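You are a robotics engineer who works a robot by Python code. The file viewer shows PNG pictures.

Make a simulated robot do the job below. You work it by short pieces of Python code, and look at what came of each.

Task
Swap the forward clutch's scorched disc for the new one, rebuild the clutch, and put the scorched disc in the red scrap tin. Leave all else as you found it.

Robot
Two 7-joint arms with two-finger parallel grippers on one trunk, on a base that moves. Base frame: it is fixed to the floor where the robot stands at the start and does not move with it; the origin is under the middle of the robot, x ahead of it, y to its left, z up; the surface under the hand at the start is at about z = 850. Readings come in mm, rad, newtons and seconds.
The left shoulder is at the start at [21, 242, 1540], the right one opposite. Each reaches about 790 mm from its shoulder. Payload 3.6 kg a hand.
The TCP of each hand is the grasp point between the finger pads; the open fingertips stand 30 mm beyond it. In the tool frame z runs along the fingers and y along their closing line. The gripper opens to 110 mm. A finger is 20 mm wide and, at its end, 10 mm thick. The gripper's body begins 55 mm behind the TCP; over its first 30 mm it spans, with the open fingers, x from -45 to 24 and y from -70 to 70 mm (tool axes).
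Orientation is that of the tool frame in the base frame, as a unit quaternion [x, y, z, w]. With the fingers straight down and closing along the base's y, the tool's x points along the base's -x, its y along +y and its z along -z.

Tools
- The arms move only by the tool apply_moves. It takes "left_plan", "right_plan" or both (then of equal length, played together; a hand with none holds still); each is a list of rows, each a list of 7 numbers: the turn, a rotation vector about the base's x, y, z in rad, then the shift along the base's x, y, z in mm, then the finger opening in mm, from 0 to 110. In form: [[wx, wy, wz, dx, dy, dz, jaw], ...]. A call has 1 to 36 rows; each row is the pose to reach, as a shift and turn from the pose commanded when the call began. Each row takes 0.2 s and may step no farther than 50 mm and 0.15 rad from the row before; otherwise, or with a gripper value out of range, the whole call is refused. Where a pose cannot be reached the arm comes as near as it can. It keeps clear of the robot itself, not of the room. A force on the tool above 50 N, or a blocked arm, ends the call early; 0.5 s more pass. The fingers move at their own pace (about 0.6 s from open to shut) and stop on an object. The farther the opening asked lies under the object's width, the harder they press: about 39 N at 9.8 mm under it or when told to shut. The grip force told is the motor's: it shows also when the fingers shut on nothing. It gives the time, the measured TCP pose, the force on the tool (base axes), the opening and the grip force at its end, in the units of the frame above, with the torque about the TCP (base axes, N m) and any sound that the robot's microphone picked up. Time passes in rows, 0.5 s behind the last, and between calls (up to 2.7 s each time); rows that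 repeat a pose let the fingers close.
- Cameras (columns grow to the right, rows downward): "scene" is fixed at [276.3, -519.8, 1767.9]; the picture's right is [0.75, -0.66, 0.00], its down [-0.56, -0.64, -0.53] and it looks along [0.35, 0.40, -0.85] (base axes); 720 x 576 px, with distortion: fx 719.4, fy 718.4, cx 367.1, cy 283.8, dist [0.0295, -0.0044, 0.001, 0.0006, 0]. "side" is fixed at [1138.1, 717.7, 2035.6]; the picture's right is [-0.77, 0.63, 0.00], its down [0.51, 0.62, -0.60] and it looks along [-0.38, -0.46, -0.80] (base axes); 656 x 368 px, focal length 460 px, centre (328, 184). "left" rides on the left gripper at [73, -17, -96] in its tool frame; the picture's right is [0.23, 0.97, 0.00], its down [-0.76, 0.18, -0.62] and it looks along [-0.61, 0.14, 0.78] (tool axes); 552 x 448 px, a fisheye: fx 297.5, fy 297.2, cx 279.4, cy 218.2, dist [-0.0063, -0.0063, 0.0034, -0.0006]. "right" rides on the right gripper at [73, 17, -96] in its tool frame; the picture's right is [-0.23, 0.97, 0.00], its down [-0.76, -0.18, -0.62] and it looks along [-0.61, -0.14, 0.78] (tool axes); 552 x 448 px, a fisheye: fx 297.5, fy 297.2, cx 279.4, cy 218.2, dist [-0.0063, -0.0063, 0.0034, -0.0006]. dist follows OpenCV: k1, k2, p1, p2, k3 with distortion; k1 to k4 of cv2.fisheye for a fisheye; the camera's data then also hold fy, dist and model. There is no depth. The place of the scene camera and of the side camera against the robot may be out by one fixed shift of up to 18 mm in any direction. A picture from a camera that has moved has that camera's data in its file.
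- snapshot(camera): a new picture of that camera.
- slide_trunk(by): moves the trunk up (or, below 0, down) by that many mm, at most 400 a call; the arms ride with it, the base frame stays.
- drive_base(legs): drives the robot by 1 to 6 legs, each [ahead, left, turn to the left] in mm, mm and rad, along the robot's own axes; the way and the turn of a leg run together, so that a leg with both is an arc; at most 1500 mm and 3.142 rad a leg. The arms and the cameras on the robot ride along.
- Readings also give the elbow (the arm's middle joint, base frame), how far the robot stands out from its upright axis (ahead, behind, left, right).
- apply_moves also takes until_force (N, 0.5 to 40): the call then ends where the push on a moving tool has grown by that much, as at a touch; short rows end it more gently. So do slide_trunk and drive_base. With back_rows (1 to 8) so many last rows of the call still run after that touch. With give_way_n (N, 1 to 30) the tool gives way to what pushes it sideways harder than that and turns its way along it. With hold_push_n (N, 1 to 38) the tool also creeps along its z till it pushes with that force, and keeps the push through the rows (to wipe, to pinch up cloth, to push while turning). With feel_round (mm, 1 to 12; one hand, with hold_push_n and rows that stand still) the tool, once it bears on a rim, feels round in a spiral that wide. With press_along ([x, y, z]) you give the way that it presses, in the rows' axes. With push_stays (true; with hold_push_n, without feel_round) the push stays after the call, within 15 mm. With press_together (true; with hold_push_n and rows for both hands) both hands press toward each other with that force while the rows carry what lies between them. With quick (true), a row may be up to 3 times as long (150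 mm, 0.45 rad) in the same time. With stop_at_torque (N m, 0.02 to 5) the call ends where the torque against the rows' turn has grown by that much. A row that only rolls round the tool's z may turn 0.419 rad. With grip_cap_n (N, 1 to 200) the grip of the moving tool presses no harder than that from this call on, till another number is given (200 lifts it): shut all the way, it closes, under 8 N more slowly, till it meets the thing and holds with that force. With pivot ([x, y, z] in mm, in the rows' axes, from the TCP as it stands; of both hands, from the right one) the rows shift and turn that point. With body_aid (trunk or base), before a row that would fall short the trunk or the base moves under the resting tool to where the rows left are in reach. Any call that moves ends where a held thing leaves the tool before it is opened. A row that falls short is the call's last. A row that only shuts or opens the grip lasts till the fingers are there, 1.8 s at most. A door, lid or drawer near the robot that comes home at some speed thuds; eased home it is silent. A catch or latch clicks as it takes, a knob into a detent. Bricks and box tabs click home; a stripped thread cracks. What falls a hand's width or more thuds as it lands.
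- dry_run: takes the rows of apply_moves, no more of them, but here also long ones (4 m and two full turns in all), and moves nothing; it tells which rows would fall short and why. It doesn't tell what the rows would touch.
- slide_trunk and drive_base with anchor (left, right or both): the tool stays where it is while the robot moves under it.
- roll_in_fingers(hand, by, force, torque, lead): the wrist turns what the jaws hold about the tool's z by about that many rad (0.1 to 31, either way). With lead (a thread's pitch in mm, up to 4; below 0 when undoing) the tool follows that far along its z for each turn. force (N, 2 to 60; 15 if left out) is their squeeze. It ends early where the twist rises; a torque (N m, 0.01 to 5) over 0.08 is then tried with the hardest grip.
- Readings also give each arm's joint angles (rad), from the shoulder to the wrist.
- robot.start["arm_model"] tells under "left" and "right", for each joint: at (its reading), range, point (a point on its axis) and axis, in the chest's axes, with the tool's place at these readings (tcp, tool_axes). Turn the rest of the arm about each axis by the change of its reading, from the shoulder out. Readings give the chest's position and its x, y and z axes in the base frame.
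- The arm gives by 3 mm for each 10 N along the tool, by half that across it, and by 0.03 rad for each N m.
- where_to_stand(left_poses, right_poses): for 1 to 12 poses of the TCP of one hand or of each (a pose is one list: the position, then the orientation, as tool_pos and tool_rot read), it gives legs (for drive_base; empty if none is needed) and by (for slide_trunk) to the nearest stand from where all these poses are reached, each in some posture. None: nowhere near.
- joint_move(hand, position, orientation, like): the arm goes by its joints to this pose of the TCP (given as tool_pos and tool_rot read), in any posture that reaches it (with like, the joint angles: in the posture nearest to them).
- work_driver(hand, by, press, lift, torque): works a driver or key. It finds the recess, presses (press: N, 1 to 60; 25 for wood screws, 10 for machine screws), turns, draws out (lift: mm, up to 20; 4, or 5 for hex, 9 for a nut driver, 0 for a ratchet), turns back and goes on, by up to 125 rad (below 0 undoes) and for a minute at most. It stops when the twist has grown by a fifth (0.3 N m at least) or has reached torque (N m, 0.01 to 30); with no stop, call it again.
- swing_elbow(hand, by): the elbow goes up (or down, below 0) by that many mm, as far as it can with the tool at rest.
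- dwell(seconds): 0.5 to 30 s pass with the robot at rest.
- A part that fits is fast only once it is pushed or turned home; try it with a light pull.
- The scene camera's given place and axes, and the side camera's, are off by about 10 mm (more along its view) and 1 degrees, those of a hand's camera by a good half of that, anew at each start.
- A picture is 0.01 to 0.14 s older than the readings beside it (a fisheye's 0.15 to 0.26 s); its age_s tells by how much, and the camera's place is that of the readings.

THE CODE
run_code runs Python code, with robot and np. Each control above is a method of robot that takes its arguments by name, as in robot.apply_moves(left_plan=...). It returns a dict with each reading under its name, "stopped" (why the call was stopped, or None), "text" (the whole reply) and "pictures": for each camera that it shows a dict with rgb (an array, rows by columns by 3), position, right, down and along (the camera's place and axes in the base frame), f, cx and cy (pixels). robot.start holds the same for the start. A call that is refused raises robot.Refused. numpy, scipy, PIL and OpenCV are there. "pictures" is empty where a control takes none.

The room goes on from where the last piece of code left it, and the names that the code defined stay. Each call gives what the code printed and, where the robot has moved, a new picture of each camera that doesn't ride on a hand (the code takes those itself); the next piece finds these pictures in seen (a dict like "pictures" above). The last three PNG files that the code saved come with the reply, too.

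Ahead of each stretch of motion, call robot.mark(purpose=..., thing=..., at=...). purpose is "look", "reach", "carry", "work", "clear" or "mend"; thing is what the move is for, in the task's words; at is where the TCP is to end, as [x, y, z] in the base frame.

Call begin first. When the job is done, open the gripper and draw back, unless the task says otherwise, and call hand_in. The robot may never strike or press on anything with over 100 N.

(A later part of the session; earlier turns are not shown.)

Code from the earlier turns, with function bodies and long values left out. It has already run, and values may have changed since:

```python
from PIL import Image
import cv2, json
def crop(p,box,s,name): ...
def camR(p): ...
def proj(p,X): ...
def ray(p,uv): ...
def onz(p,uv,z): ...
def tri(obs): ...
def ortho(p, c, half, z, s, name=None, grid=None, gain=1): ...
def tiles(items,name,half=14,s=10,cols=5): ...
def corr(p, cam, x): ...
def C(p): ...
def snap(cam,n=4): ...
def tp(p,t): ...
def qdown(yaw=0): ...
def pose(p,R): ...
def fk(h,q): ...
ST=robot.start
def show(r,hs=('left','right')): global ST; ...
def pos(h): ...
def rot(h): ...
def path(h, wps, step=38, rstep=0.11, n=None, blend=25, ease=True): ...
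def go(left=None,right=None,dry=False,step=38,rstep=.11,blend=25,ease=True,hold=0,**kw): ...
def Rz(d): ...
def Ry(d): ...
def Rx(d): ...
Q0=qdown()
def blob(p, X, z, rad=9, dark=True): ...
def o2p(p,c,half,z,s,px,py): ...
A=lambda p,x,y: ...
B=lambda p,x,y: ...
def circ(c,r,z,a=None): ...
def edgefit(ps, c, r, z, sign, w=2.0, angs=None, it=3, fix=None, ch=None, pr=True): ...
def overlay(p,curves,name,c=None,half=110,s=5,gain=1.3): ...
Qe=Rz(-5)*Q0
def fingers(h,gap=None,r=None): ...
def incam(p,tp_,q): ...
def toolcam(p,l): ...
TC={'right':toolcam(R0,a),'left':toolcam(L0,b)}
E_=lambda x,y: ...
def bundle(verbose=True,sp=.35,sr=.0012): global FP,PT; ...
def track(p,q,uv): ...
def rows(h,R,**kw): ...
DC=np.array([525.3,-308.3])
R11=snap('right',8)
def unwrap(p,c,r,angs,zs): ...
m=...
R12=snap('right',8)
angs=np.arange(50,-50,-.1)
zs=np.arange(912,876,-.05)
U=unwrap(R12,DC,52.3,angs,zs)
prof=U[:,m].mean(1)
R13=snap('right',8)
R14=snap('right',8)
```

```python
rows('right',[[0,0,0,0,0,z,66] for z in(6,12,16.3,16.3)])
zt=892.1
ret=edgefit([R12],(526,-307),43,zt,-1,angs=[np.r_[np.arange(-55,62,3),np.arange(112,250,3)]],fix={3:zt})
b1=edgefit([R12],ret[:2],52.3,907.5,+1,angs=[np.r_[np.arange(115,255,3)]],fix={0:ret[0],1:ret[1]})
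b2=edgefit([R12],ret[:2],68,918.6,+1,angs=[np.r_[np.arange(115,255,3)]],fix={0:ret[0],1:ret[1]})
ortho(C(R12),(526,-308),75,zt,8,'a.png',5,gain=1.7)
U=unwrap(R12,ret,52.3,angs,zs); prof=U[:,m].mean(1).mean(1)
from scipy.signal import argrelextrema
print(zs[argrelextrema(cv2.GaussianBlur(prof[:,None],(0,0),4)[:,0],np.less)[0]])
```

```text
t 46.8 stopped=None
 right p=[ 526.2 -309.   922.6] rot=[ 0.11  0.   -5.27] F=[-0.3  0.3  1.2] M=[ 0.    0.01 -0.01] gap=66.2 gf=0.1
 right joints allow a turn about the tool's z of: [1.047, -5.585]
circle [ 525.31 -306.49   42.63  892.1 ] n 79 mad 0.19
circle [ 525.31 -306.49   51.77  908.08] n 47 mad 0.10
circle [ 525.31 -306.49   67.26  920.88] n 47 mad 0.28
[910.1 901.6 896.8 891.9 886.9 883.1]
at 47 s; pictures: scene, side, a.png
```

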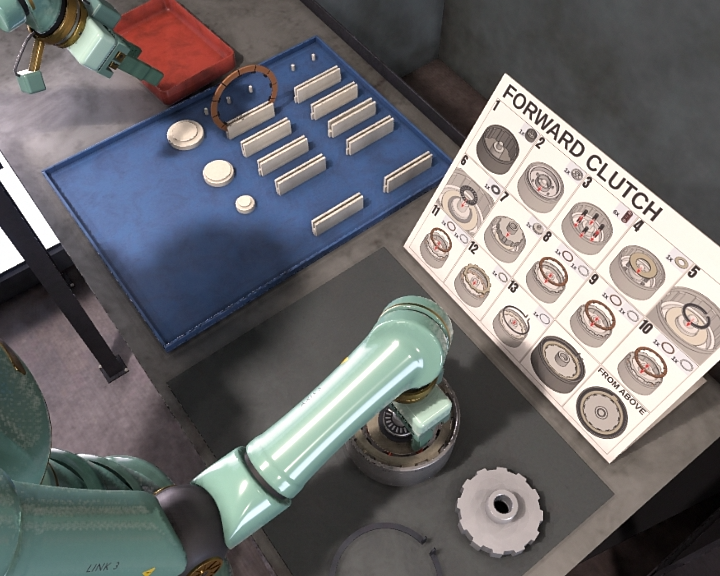

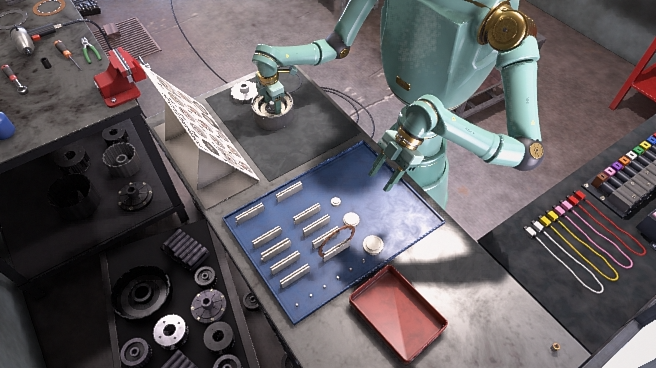

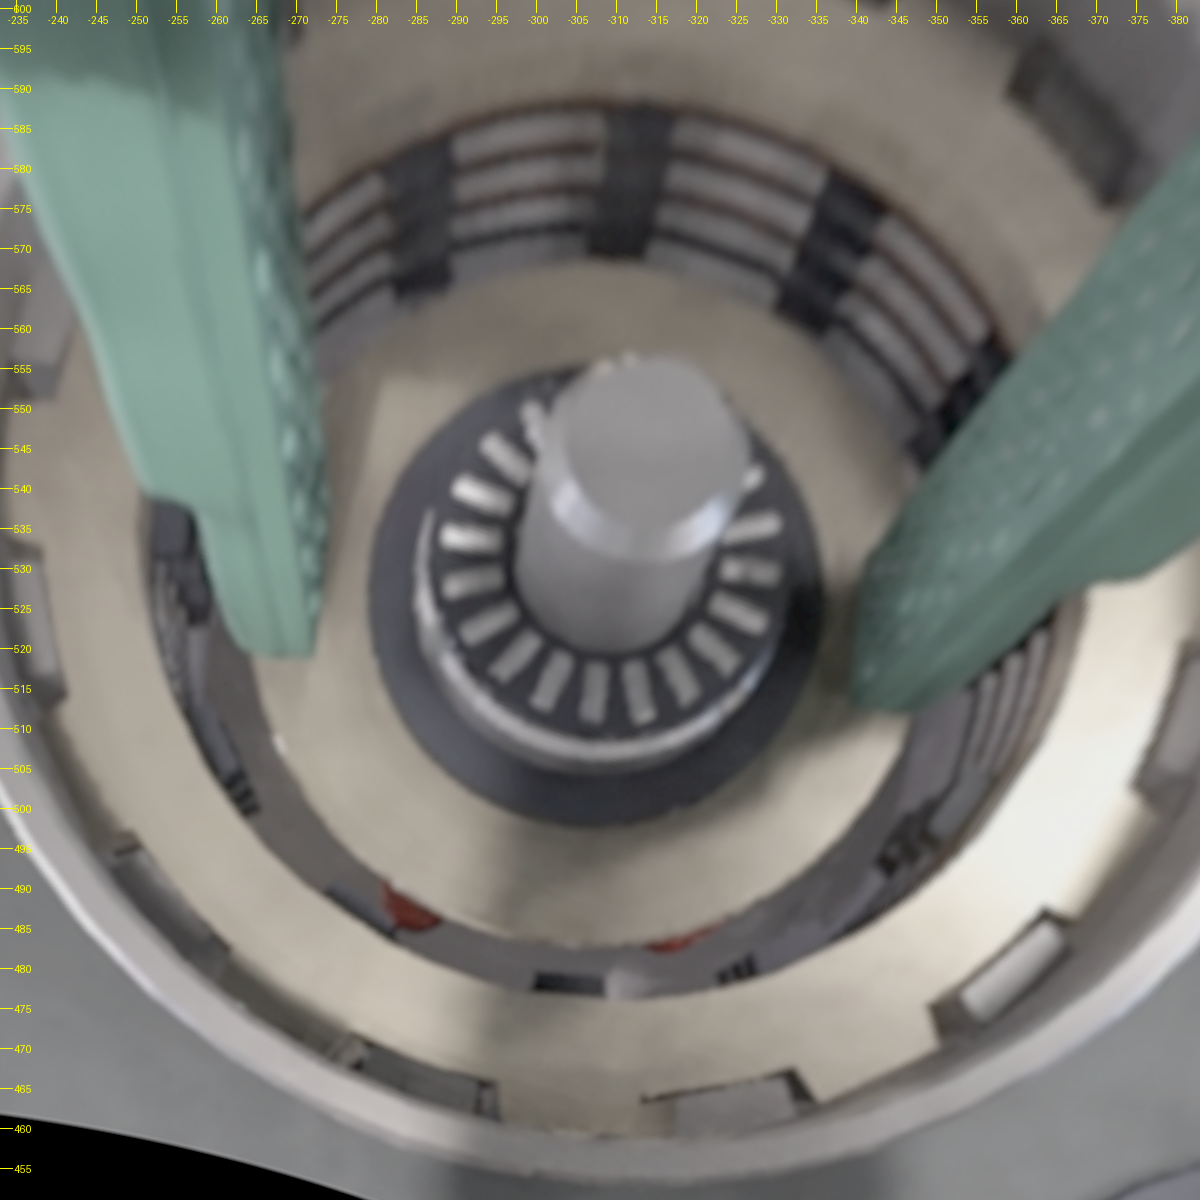

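```python
def withpose(p,tp_,R):
    h=p['cam']; t=TC[h]; q=dict(p); q['pos0']=p['position']
    q['position']=np.array(tp_)+R.apply(t['position']); q['right'],q['down'],q['along']=R.apply(camR(t)); q['tp']=np.array(tp_); q['tR']=R
    return q
def snapT(h,n=6): return withpose(snap(h,n),pos(h),rot(h))
robot.mark(purpose='reach',thing="the upper plates of the pack, from inside",at=[525.8,-308.8,922])
rows('right',[[0,0,0,0,0,-.3,j] for j in(72,76,80,84,84,84)])
R15=snapT('right'); ortho(C(R15),(526,-308),75,zt,8,'a.png',5,gain=1.7)
```

```text
t 53.2 stopped=None
 right p=[ 526.  -309.   922.4] rot=[ 0.11  0.11 -5.27] F=[-1.6 -0.9  1. ] M=[ 0.    0.03 -0.01] gap=77.5 gf=0.0
 left_mean force: [0.0, -0.08, -0.06]
 right_mean force: [-1.16, -0.13, 0.94]
 right joints allow a turn about the tool's z of: [1.047, -5.585]
at 54 s; pictures: scene, side, a.png
```

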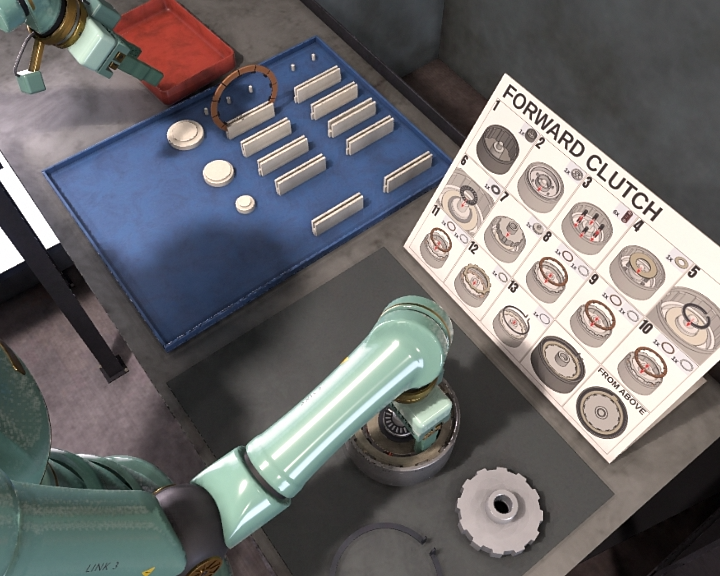

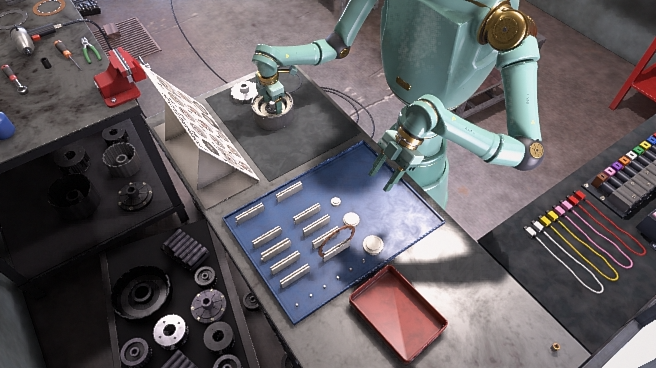

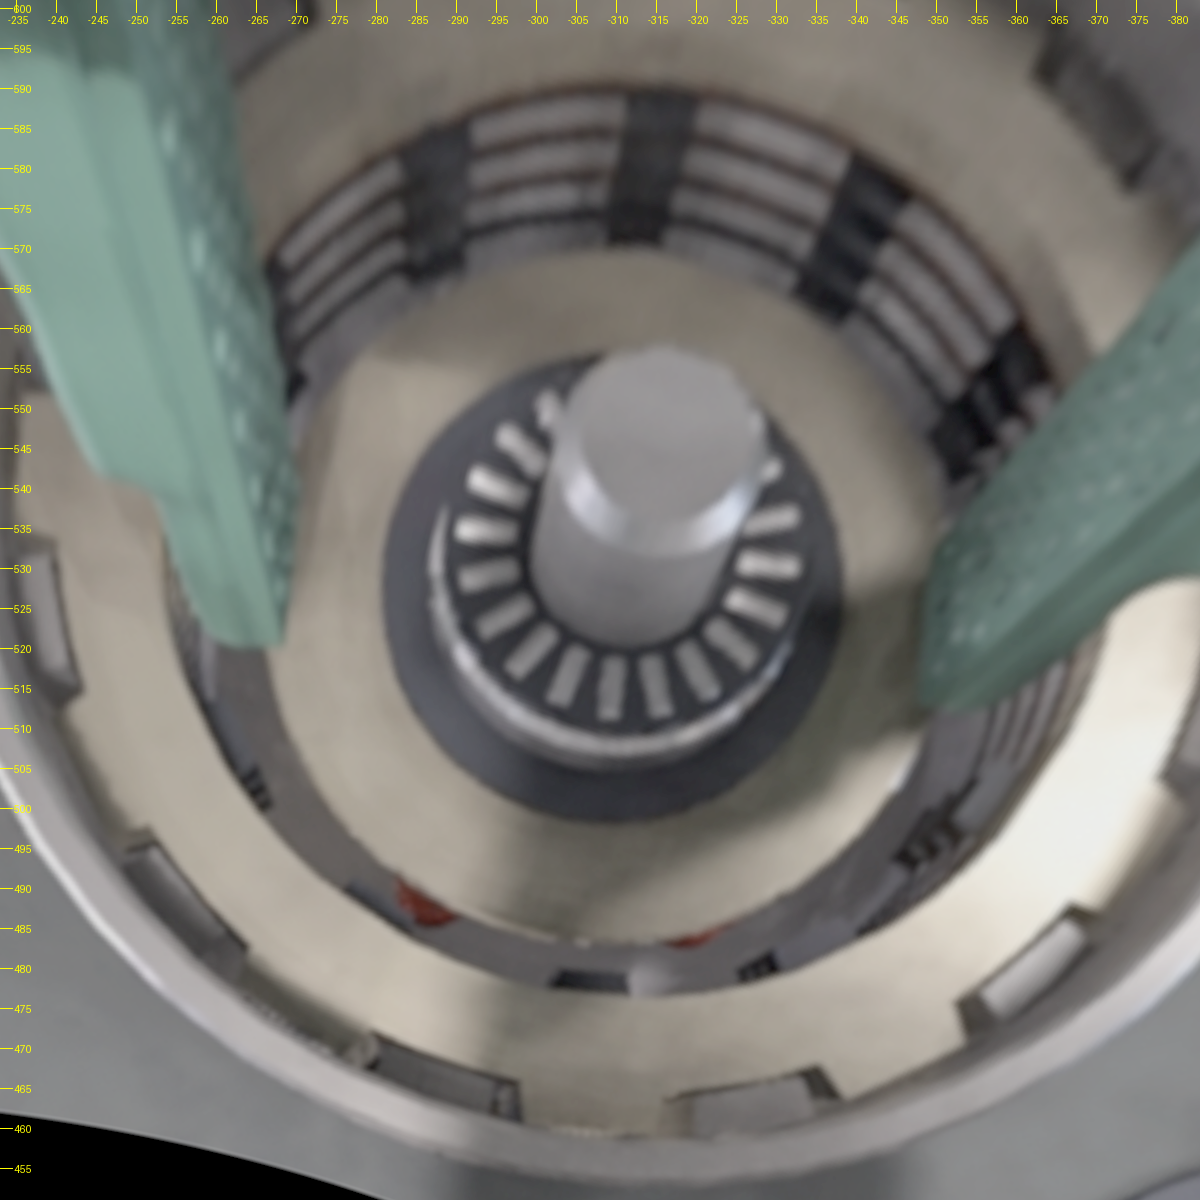

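```python
STKpose=pos('right').copy()
robot.mark(purpose='carry',thing="the upper plates of the pack, out to the mat",at=[402,-190,883])
rows('right',[[0,0,0,0,0,z,84] for z in(1.5,4,8,12.5,17,22,27,32,37,40,40,40)],until_force=14)
R16=snapT('right'); D16=snap('side'); S16=snap('scene')
crop(R16,(110,10,450,290),4,'a.png'); crop(D16,(235,70,310,145),14,'b.png'); crop(S16,(330,345,475,490),8,'c.png')
```

```text
t 56.5 stopped=None
 right p=[ 525.5 -308.4  960.5] rot=[ 0.11  0.11 -5.27] F=[ 0.1  0.3 -4.8] M=[0.   0.01 0.02] gap=77.5 gf=0.1
 left_mean force: [0.21, -0.29, 0.43]
 right_mean force: [-0.03, 0.37, -4.33]
 right joints allow a turn about the tool's z of: [1.047, -5.585]
at 58 s; pictures: scene, side, a.png, b.png, c.png
```

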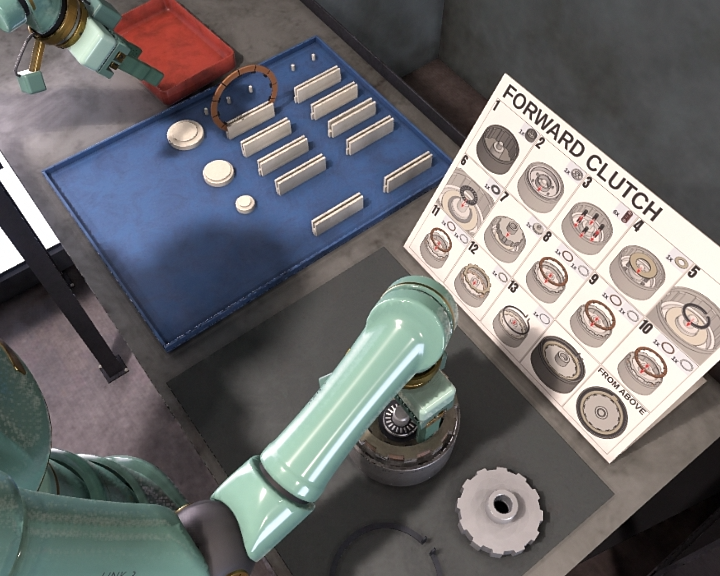

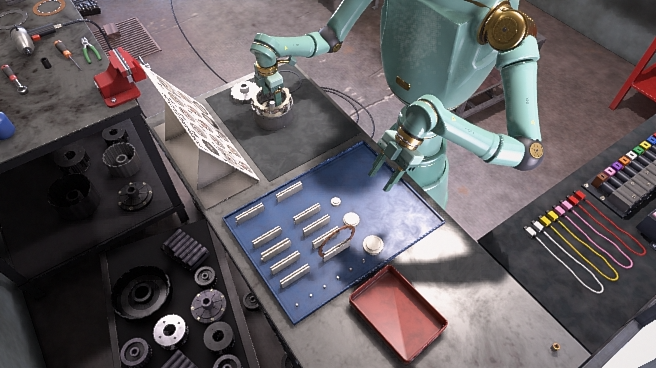

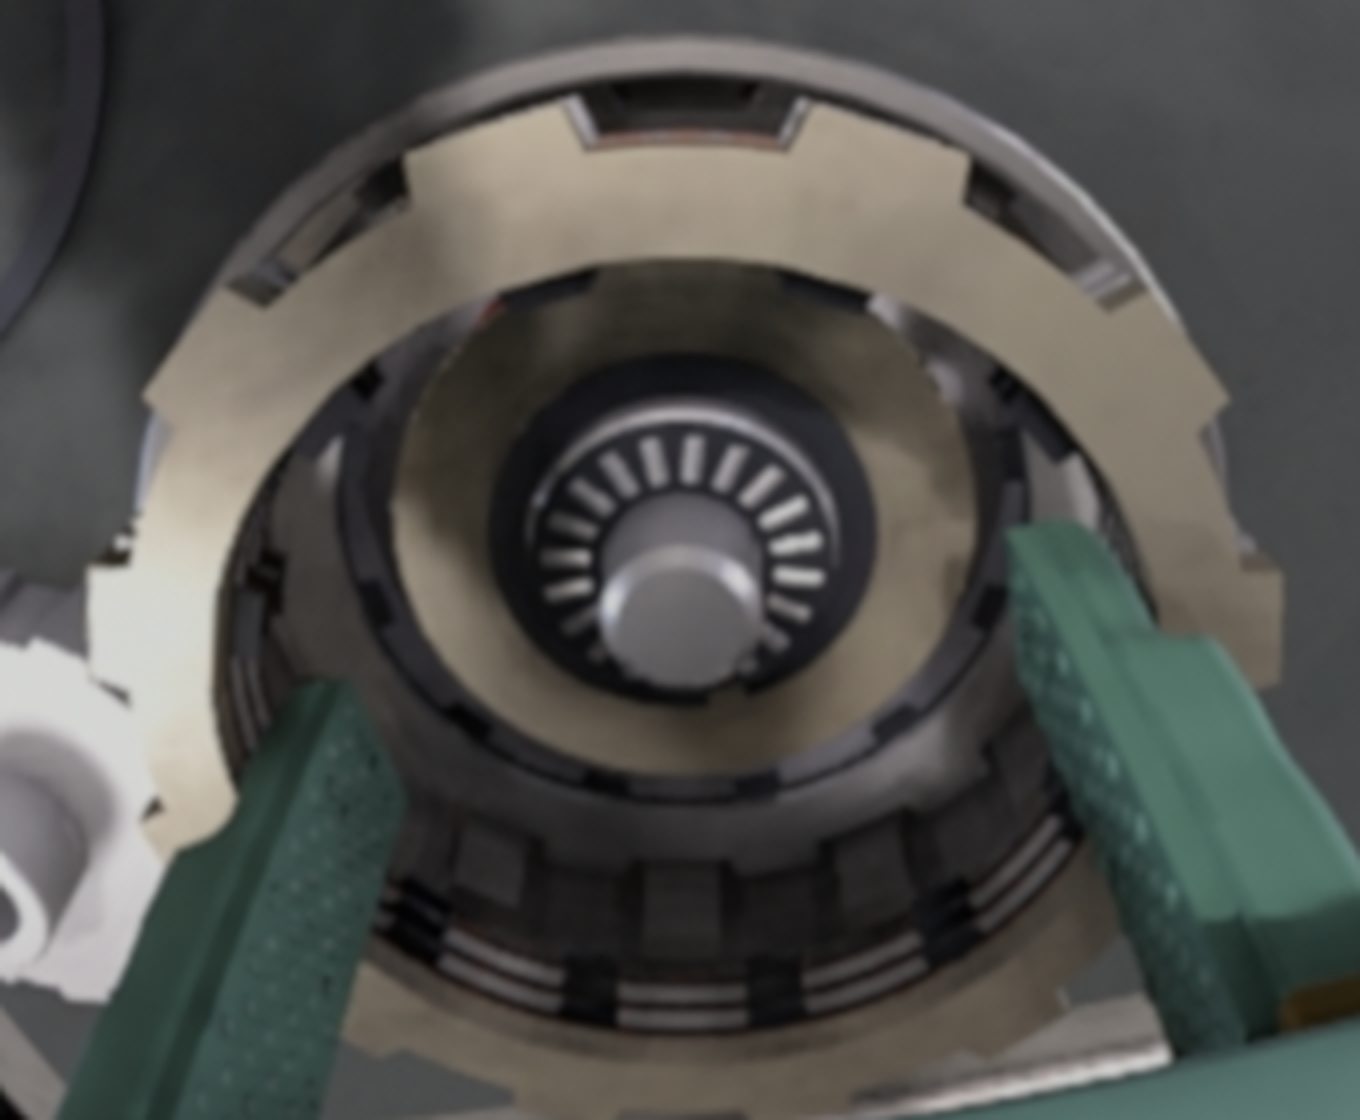

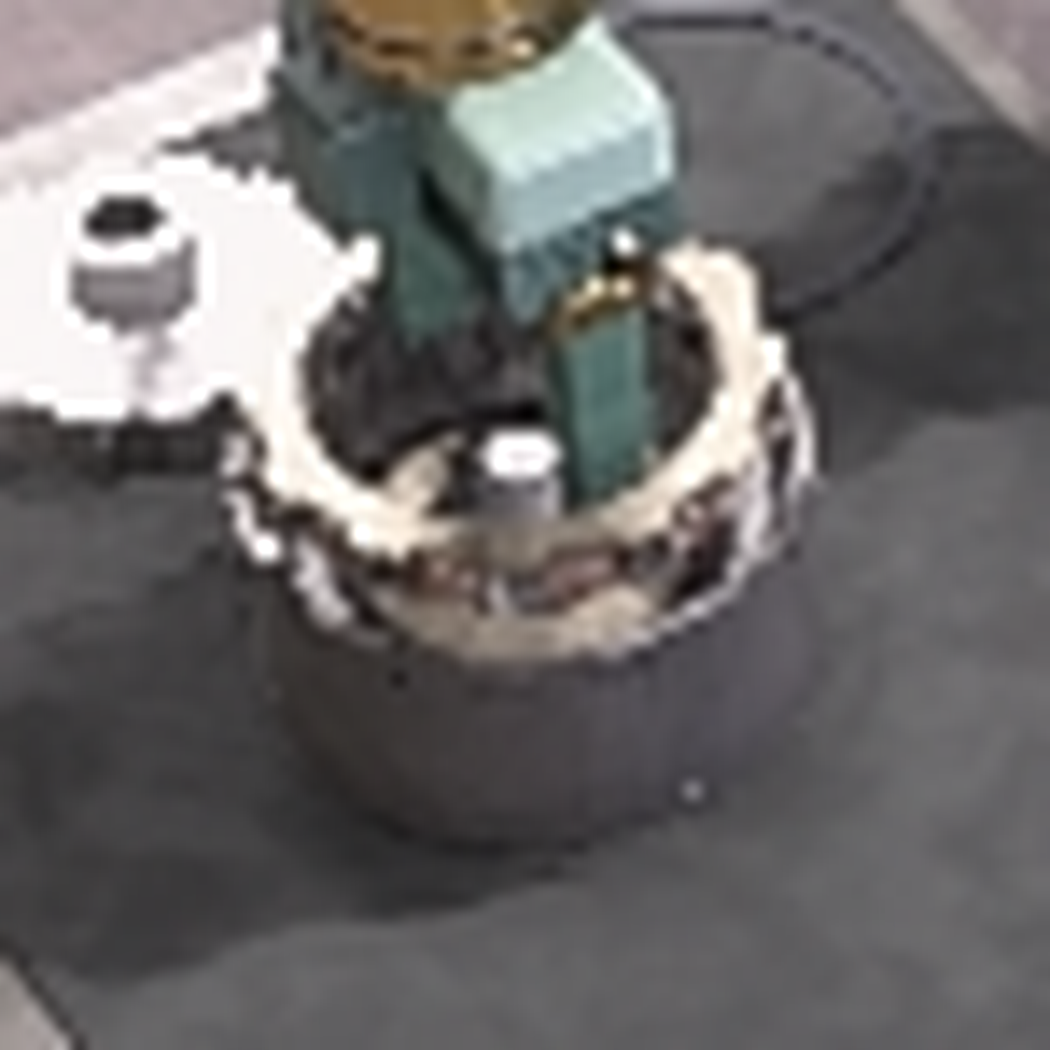

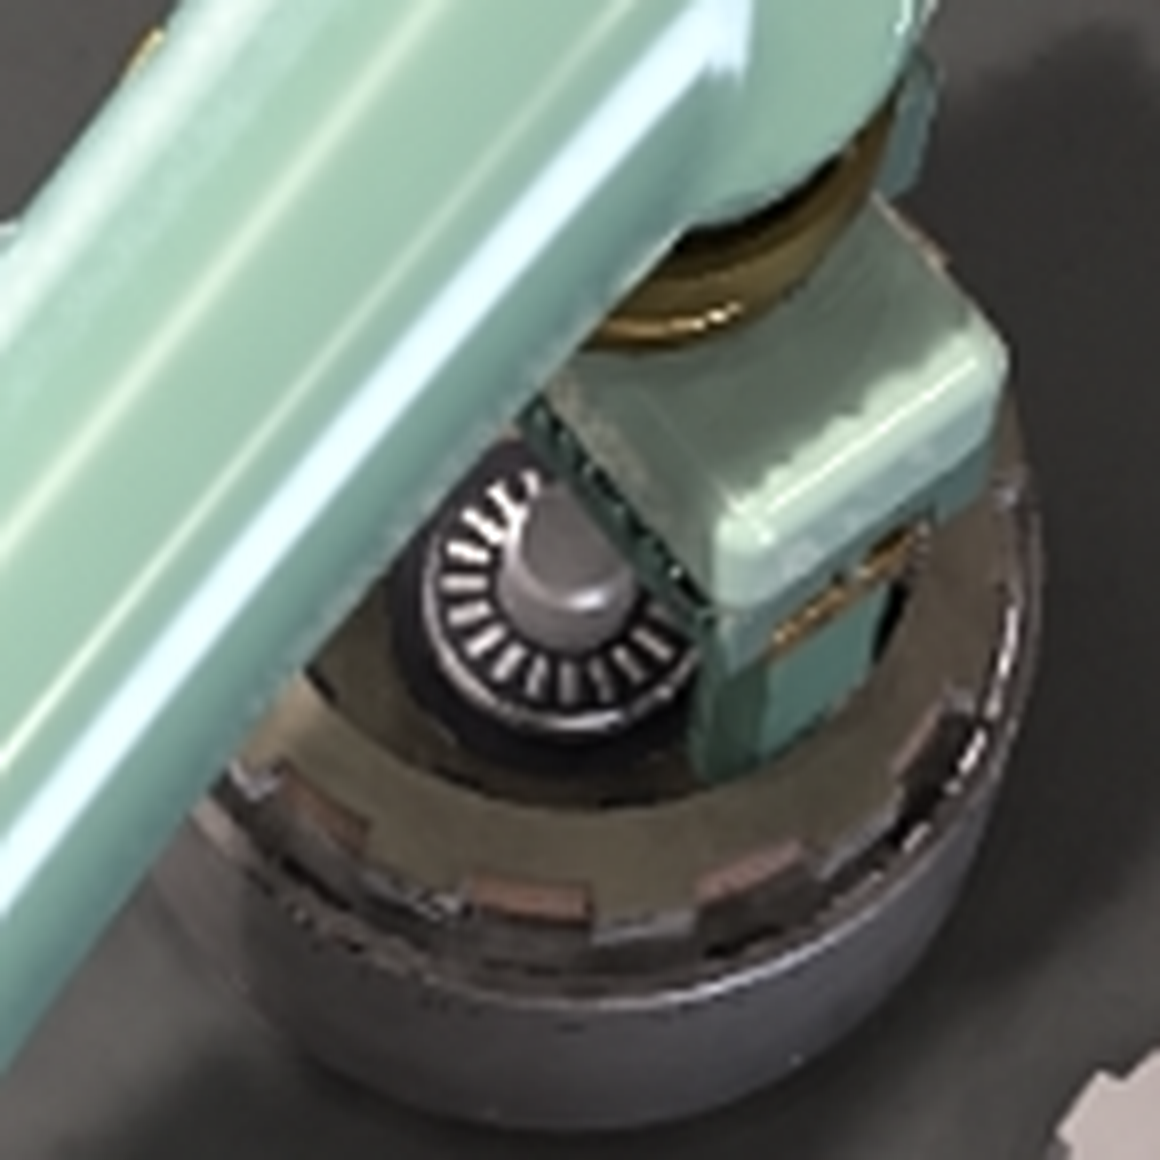

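```python
SK=np.array([404,-188.]); Qs=rot('right')
w=[((515,-298,970),Qs,84),((412,-196,966),Qs,84),((*SK,940),Qs,84),((*SK,892),Qs,84)]
go(right=w,dry=True,step=22,blend=18)
```

```text
13 every row is in reach
at 60 s; pictures: scene, side
```

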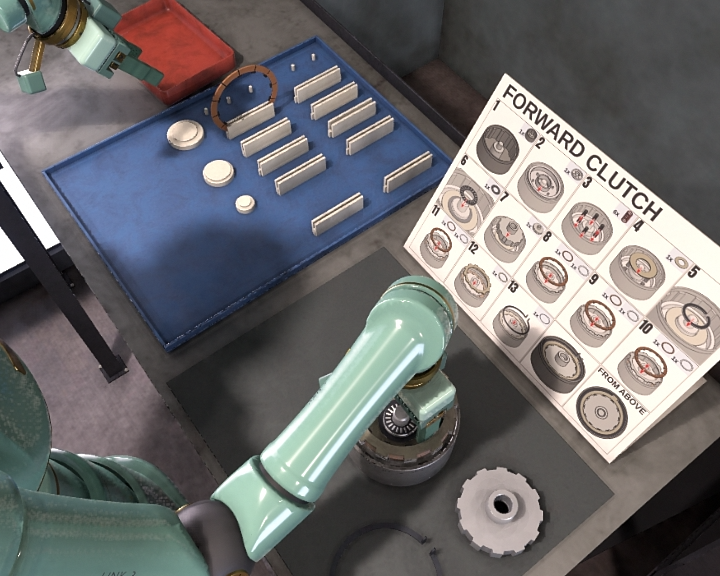

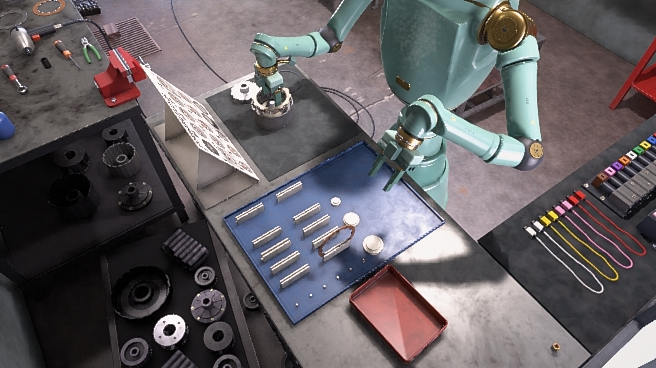

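```python
go(right=w,step=22,blend=18)
r=go(right=[((*pos('right')[:2],876),None,84)],step=2,blend=0,ease=False,until_force=4)
R17=snapT('right'); S17=snap('scene',8); D17=snap('side',8)
crop(R17,(110,10,450,290),4,'a.png'); ortho(C(S17),DC,85,891.5,7,'b.png',10,gain=1.3)
```

```text
t 64.8 stopped=None
 right p=[ 405.1 -189.5  891. ] rot=[ 0.11  0.11 -5.27] F=[-0.4 -0.8 -5.7] M=[-0.01 -0.01 -0.02] gap=77.5 gf=0.1
 right joints allow a turn about the tool's z of: [0.698, -6.109]
t 66.7 stopped=stopped in row 7 (right hand): the force on the tool changed by as much as was asked; the commanded pose now lies on the row's line, as far along as the tool got
 right p=[ 404.5 -189.2  884. ] rot=[ 0.11  0.   -5.27] F=[-1.5 -0.6  1.8] M=[0.02 0.   0.01] gap=77.5 gf=0.0
 right joints allow a turn about the tool's z of: [0.524, -6.109]
 stopped in row 7 (right hand): the force on the tool changed by as much as was asked; the commanded pose now lies on the row's line, as far along as the tool got
at 69 s; pictures: scene, side, a.png, b.png
```

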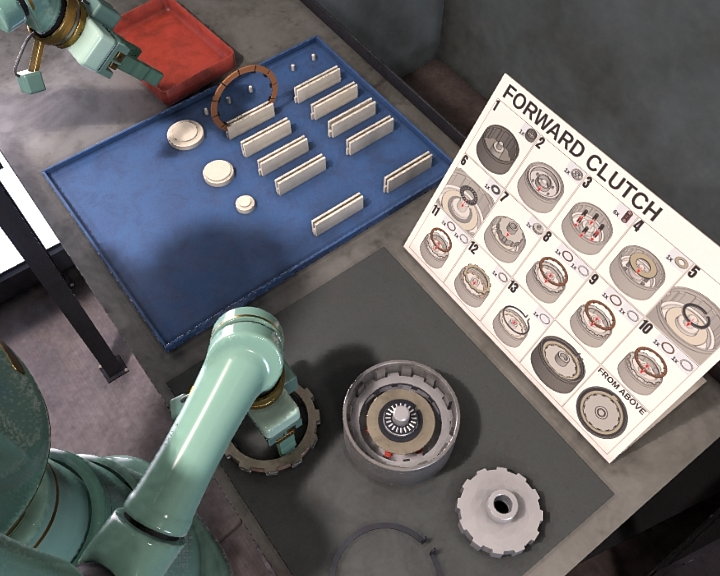

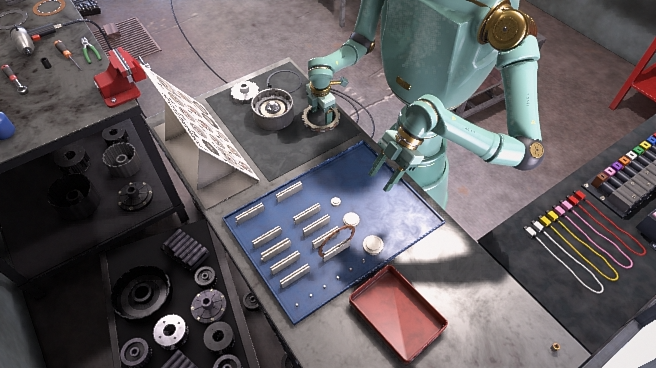

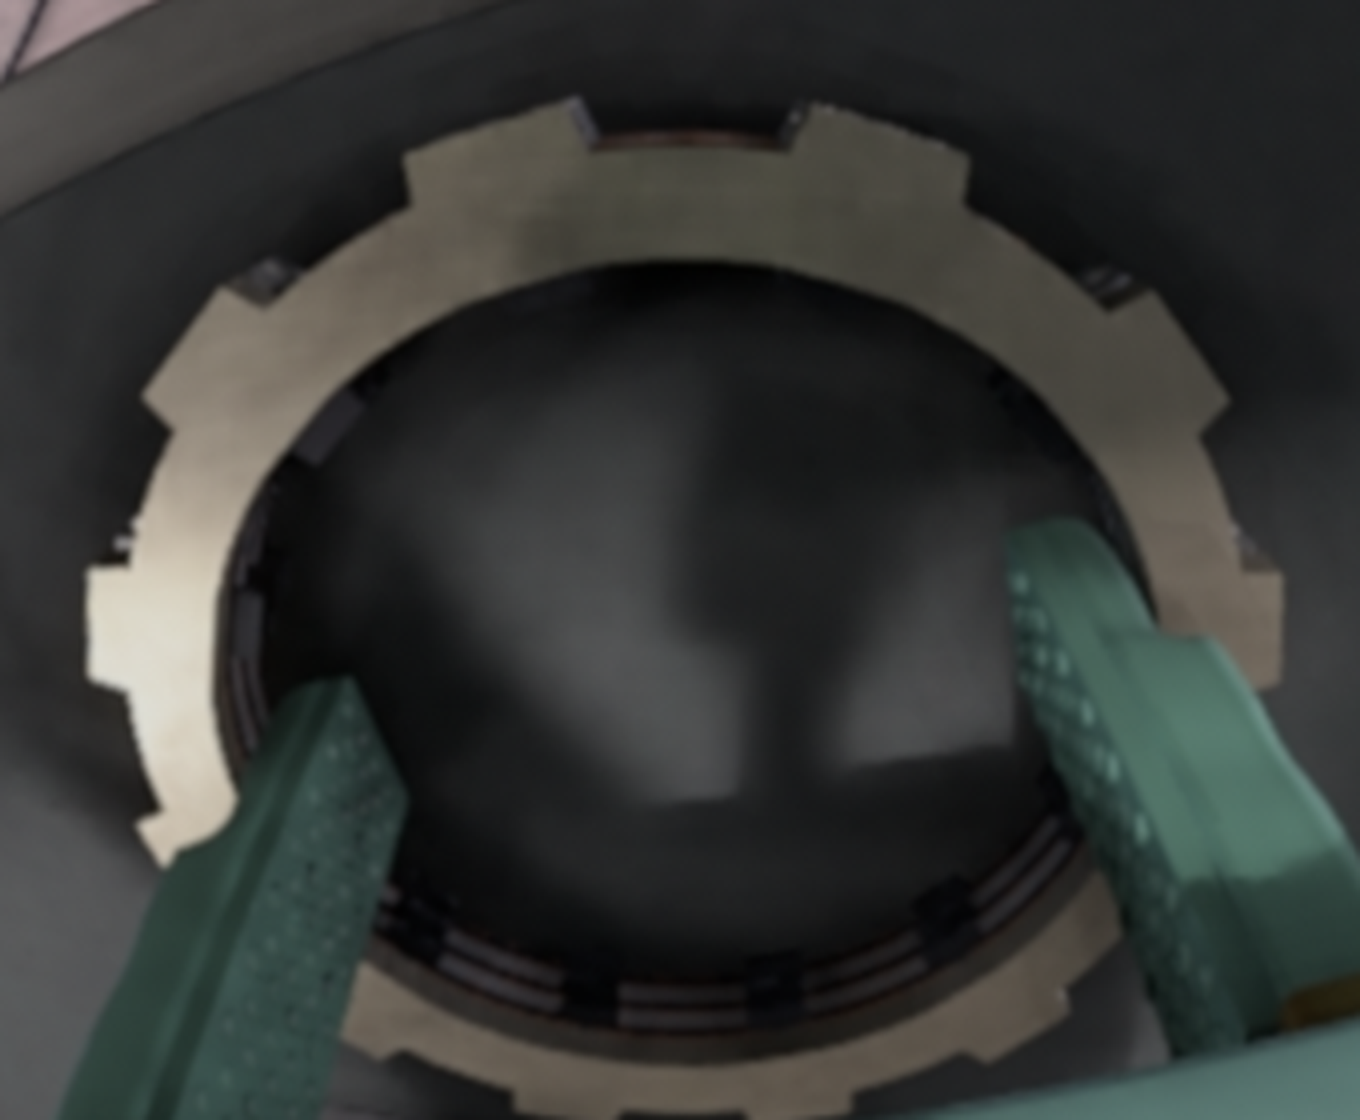

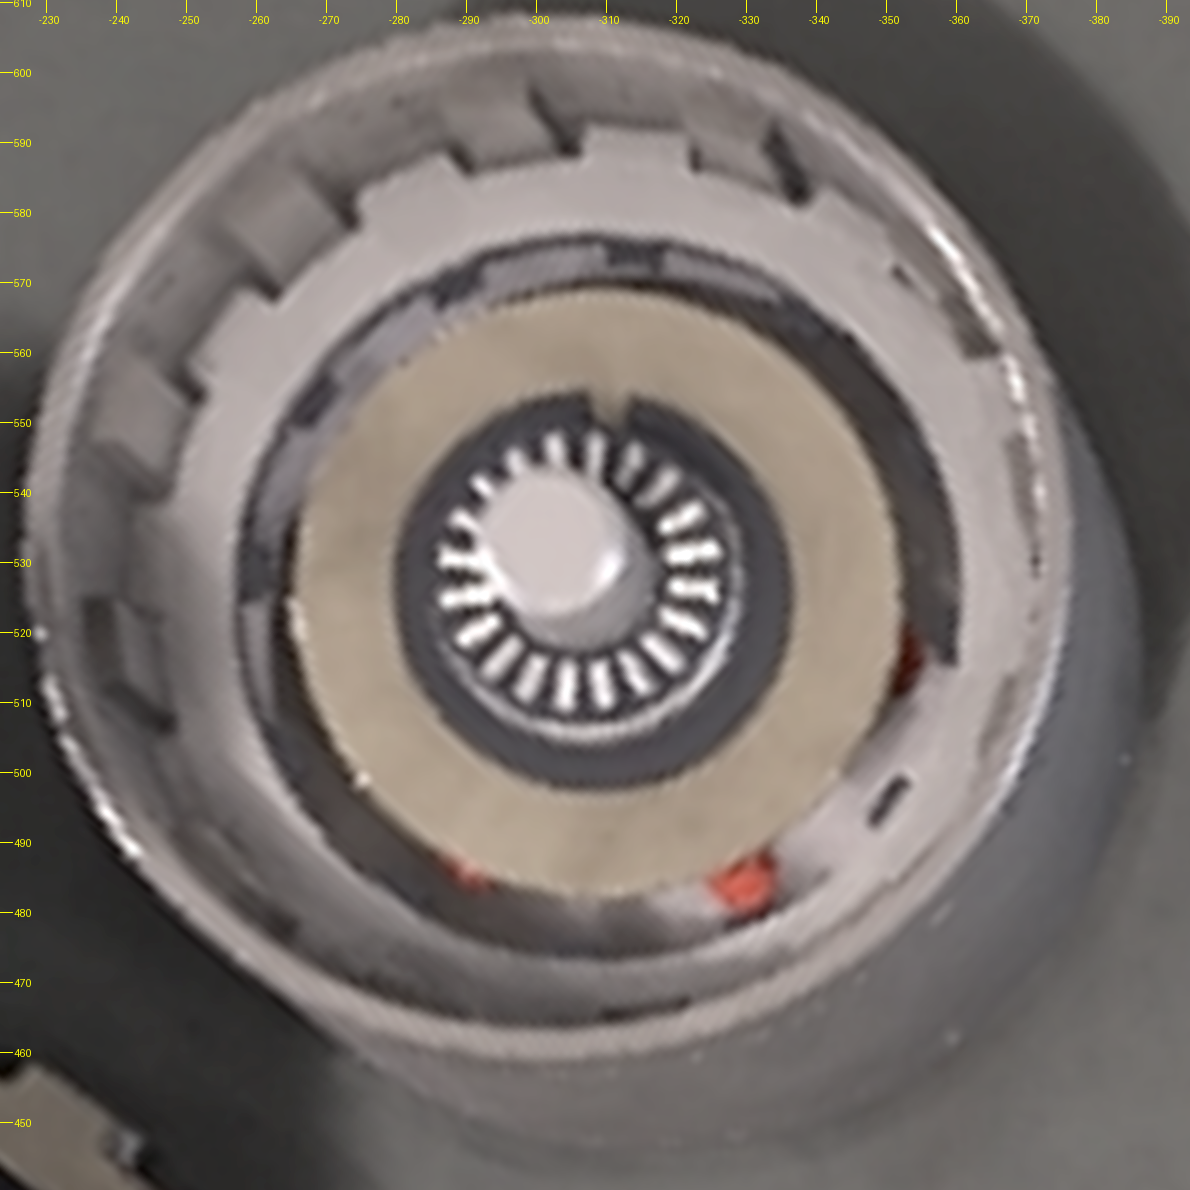

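```python
SKpose=pos('right').copy(); SKrot=rot('right')
robot.mark(purpose='clear',thing="the upper plates of the pack",at=[404.5,-189.2,883])
rows('right',[[0,0,0,0,0,0,68]])
r=rows('right',[[0,0,0,0,0,-z,68] for z in(1,2,3,4,5,6)],until_force=3)
R18=snapT('right')
```

```text
t 69.3 stopped=None
 right p=[ 404.9 -189.1  883.6] rot=[ 0.11  0.11 -5.27] F=[-0.6  0.7  0.8] M=[-0.01 -0.03 -0.02] gap=67.6 gf=0.1
 left_mean force: [0.03, -0.06, -0.07]
 right_mean force: [-0.26, -0.3, 0.36]
 right joints allow a turn about the tool's z of: [0.524, -6.109]
t 70.6 stopped=stopped in row 4 (right hand): the force on the tool changed by as much as was asked; the commanded pose now lies on the row's line, as far along as the tool got
 right p=[ 404.5 -188.   882.4] rot=[ 0.11  0.11 -5.27] F=[-0.7  0.2  1.4] M=[-0.08  0.   -0.02] gap=67.6 gf=0.0
 right joints allow a turn about the tool's z of: [0.524, -6.109]
 stopped in row 4 (right hand): the force on the tool changed by as much as was asked; the commanded pose now lies on the row's line, as far along as the tool got
at 71 s; pictures: scene, side
```

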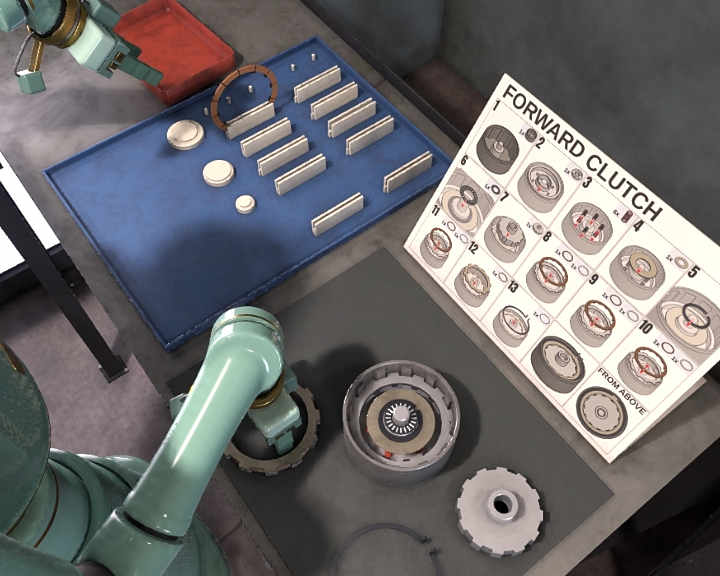

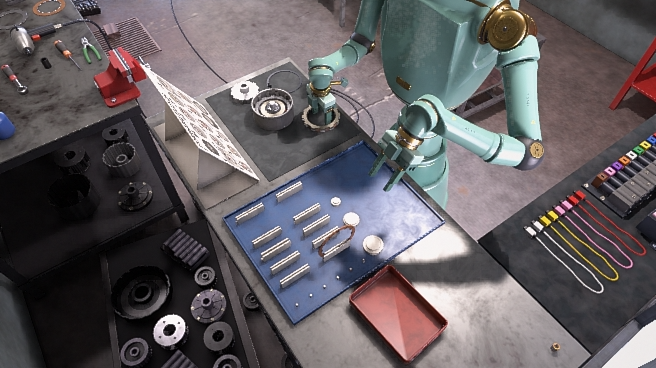

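```python
def intool(p):
    q=dict(p); t=TC[p['cam']]; R=Q0   # virtual tool at origin, pointing down
    return withpose(p,[0,0,0],R)
for p in (R15,R16,R17,R18):
    q=intool(p); edgefit([q],(0,0),52,-14,+1,angs=[np.r_[np.arange(118,262,2)]],fix={2:52.0})
q=C(intool(R11))
for nm,uv in [('tip out',(140+1035/4.5,10+597/4.5)),('step in',(140+1110/4.5,10+728/4.5)),('step out',(140+1172/4.5,10+728/4.5)),('up',(140+1245/4.5,10+868/4.5)),('tip in',(140+945/4.5,10+607/4.5))]:
    d=ray(q,np.array(uv)-.5)[0]; X=q['position']+d*(-10-q['position'][0])/d[0]; print(nm,X[1]-33.1,X[2]+30)
q=C(intool(R16))
for uv in [(1150,632),(1213,637),(1285,780),(1345,850)]:
    d=ray(q,np.array([110+uv[0]/4,10+uv[1]/4])-.5)[0]; X=q['position']+d*(-10-q['position'][0])/d[0]; print(X[1]-38.75,X[2]+30)
ortho(C(intool(R16)),(0,0),80,-14.3,7,'a.png',5,gain=1.4)
```

```text
circle [ -0.26   0.05  52.   -13.29] n 72 mad 0.10
circle [ -0.25   0.07  52.   -13.28] n 72 mad 0.10
circle [ -0.14   0.04  52.   -13.23] n 72 mad 0.10
circle [ -0.09  -0.87  52.   -12.48] n 72 mad 0.09
tip out 10.187559286786573 2.138384967072767
step in 10.02390682770313 28.073122470109823
step out 15.015931090460178 29.75889115924997
up 14.165489556096176 49.11669424174423
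tip in 1.1616665864574927 0.7394338724366207
9.162966502677115 26.849599791089716
14.668473669040793 29.62283981663026
12.777872572959524 51.54483939169843
14.135187731713415 60.633372022758095
at 71 s; pictures: a.png
```

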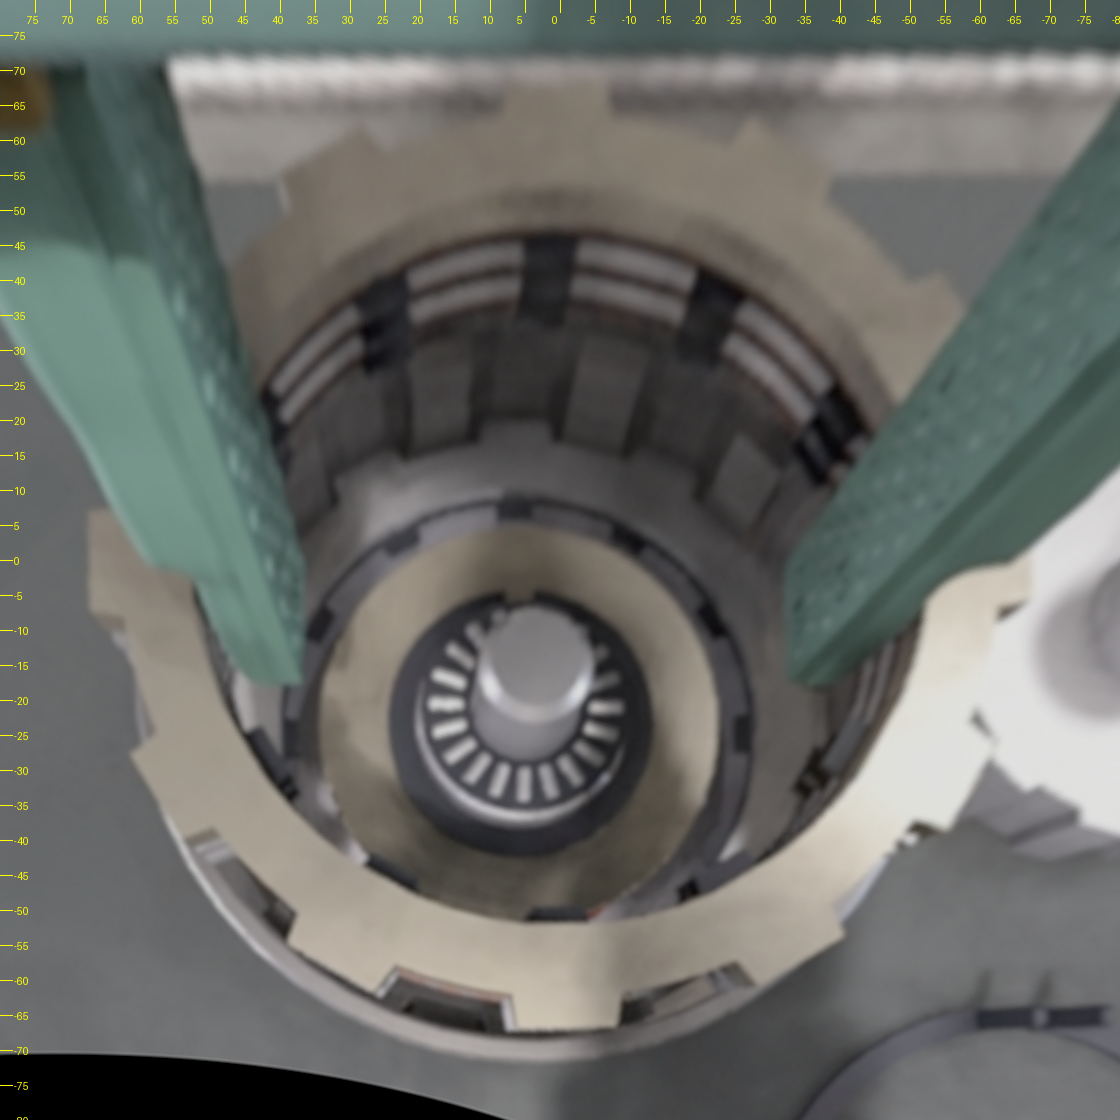

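```python
ex=Rz(-5).apply([1,0,0]); ey=Rz(-5).apply([0,1,0]); ez=np.array([0,0,1.])
DC=np.array([525.6,-308.7]); ZR=892.2
def Qa(a): return Rz(-5)*Rx(-a)*Q0
def tcpA(y,z,a,g=78,x=0):
    return np.r_[DC,0]+x*ex+y*ey+z*ez-Qa(a).apply([0,g/2+10,30])
robot.mark(purpose='reach',thing="the steel plate over the scorched disc",at=[float(v) for v in tcpA(49,890,16)])
w=[((404.5,-188.5,935),Qe,68),((425,-205,972),Qa(3),72),(tcpA(48,936,15,x=-8),Qa(15),78),(tcpA(48,897,16),Qa(16),78)]
go(right=w,dry=True,step=32,blend=16); print(tcpA(48,897,16))
```

```text
10 every row is in reach
[ 526.4  -299.57  939.34]
at 71 s; pictures: scene, side
```

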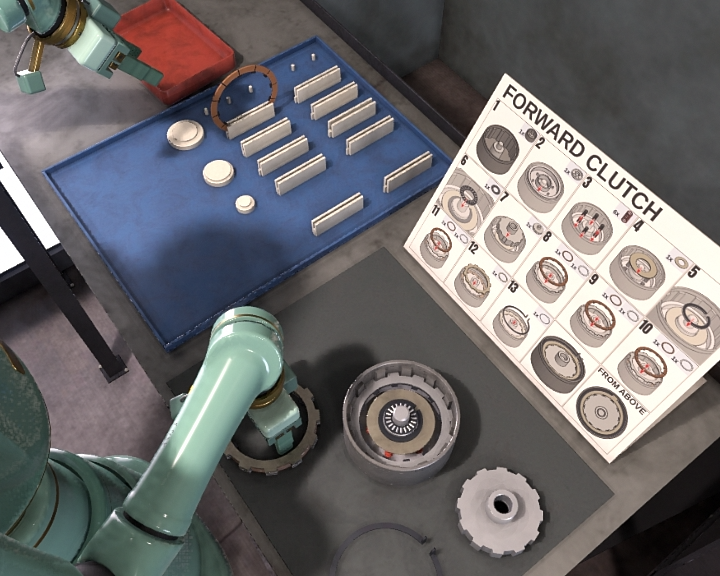

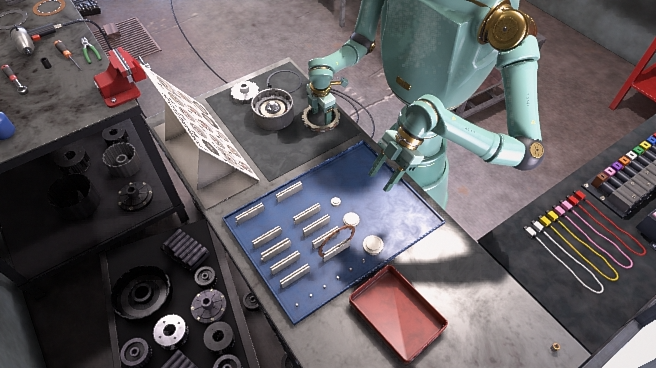

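```python
go(right=w,step=27,blend=14,hold=2); print(ST['right_joint angles'])
R19=snapT('right')
ret=edgefit([R19],DC,43,ZR,-1,angs=[np.r_[np.arange(-40,40,3),np.arange(120,260,3)]],fix={2:42.8})
overlay(R19,[circ(ret,ret[2],ret[3]),circ(ret,52,ret[3]-1),circ(ret,68,ret[3]+26.6),fingers('right')],'a.png',(280,170),half=170,s=4,gain=1.5)
```

```text
t 73.4 stopped=None
 right p=[ 527.3 -300.   938.6] rot=[-15.99   0.69  -4.95] F=[-0.7 -0.2  0.4] M=[0.03 0.03 0.01] gap=77.9 gf=0.0
 left_mean force: [-0.32, -0.22, 0.6]
 right_mean force: [0.45, -0.46, 0.08]
 right joints allow a turn about the tool's z of: [0.873, -5.934]
[0.55, 0.421, -0.48, 1.578, 2.419, 2.588, 2.543]
circle [ 527.08 -309.15   42.8   890.86] n 72 mad 0.11
at 73 s; pictures: scene, side, a.png
```

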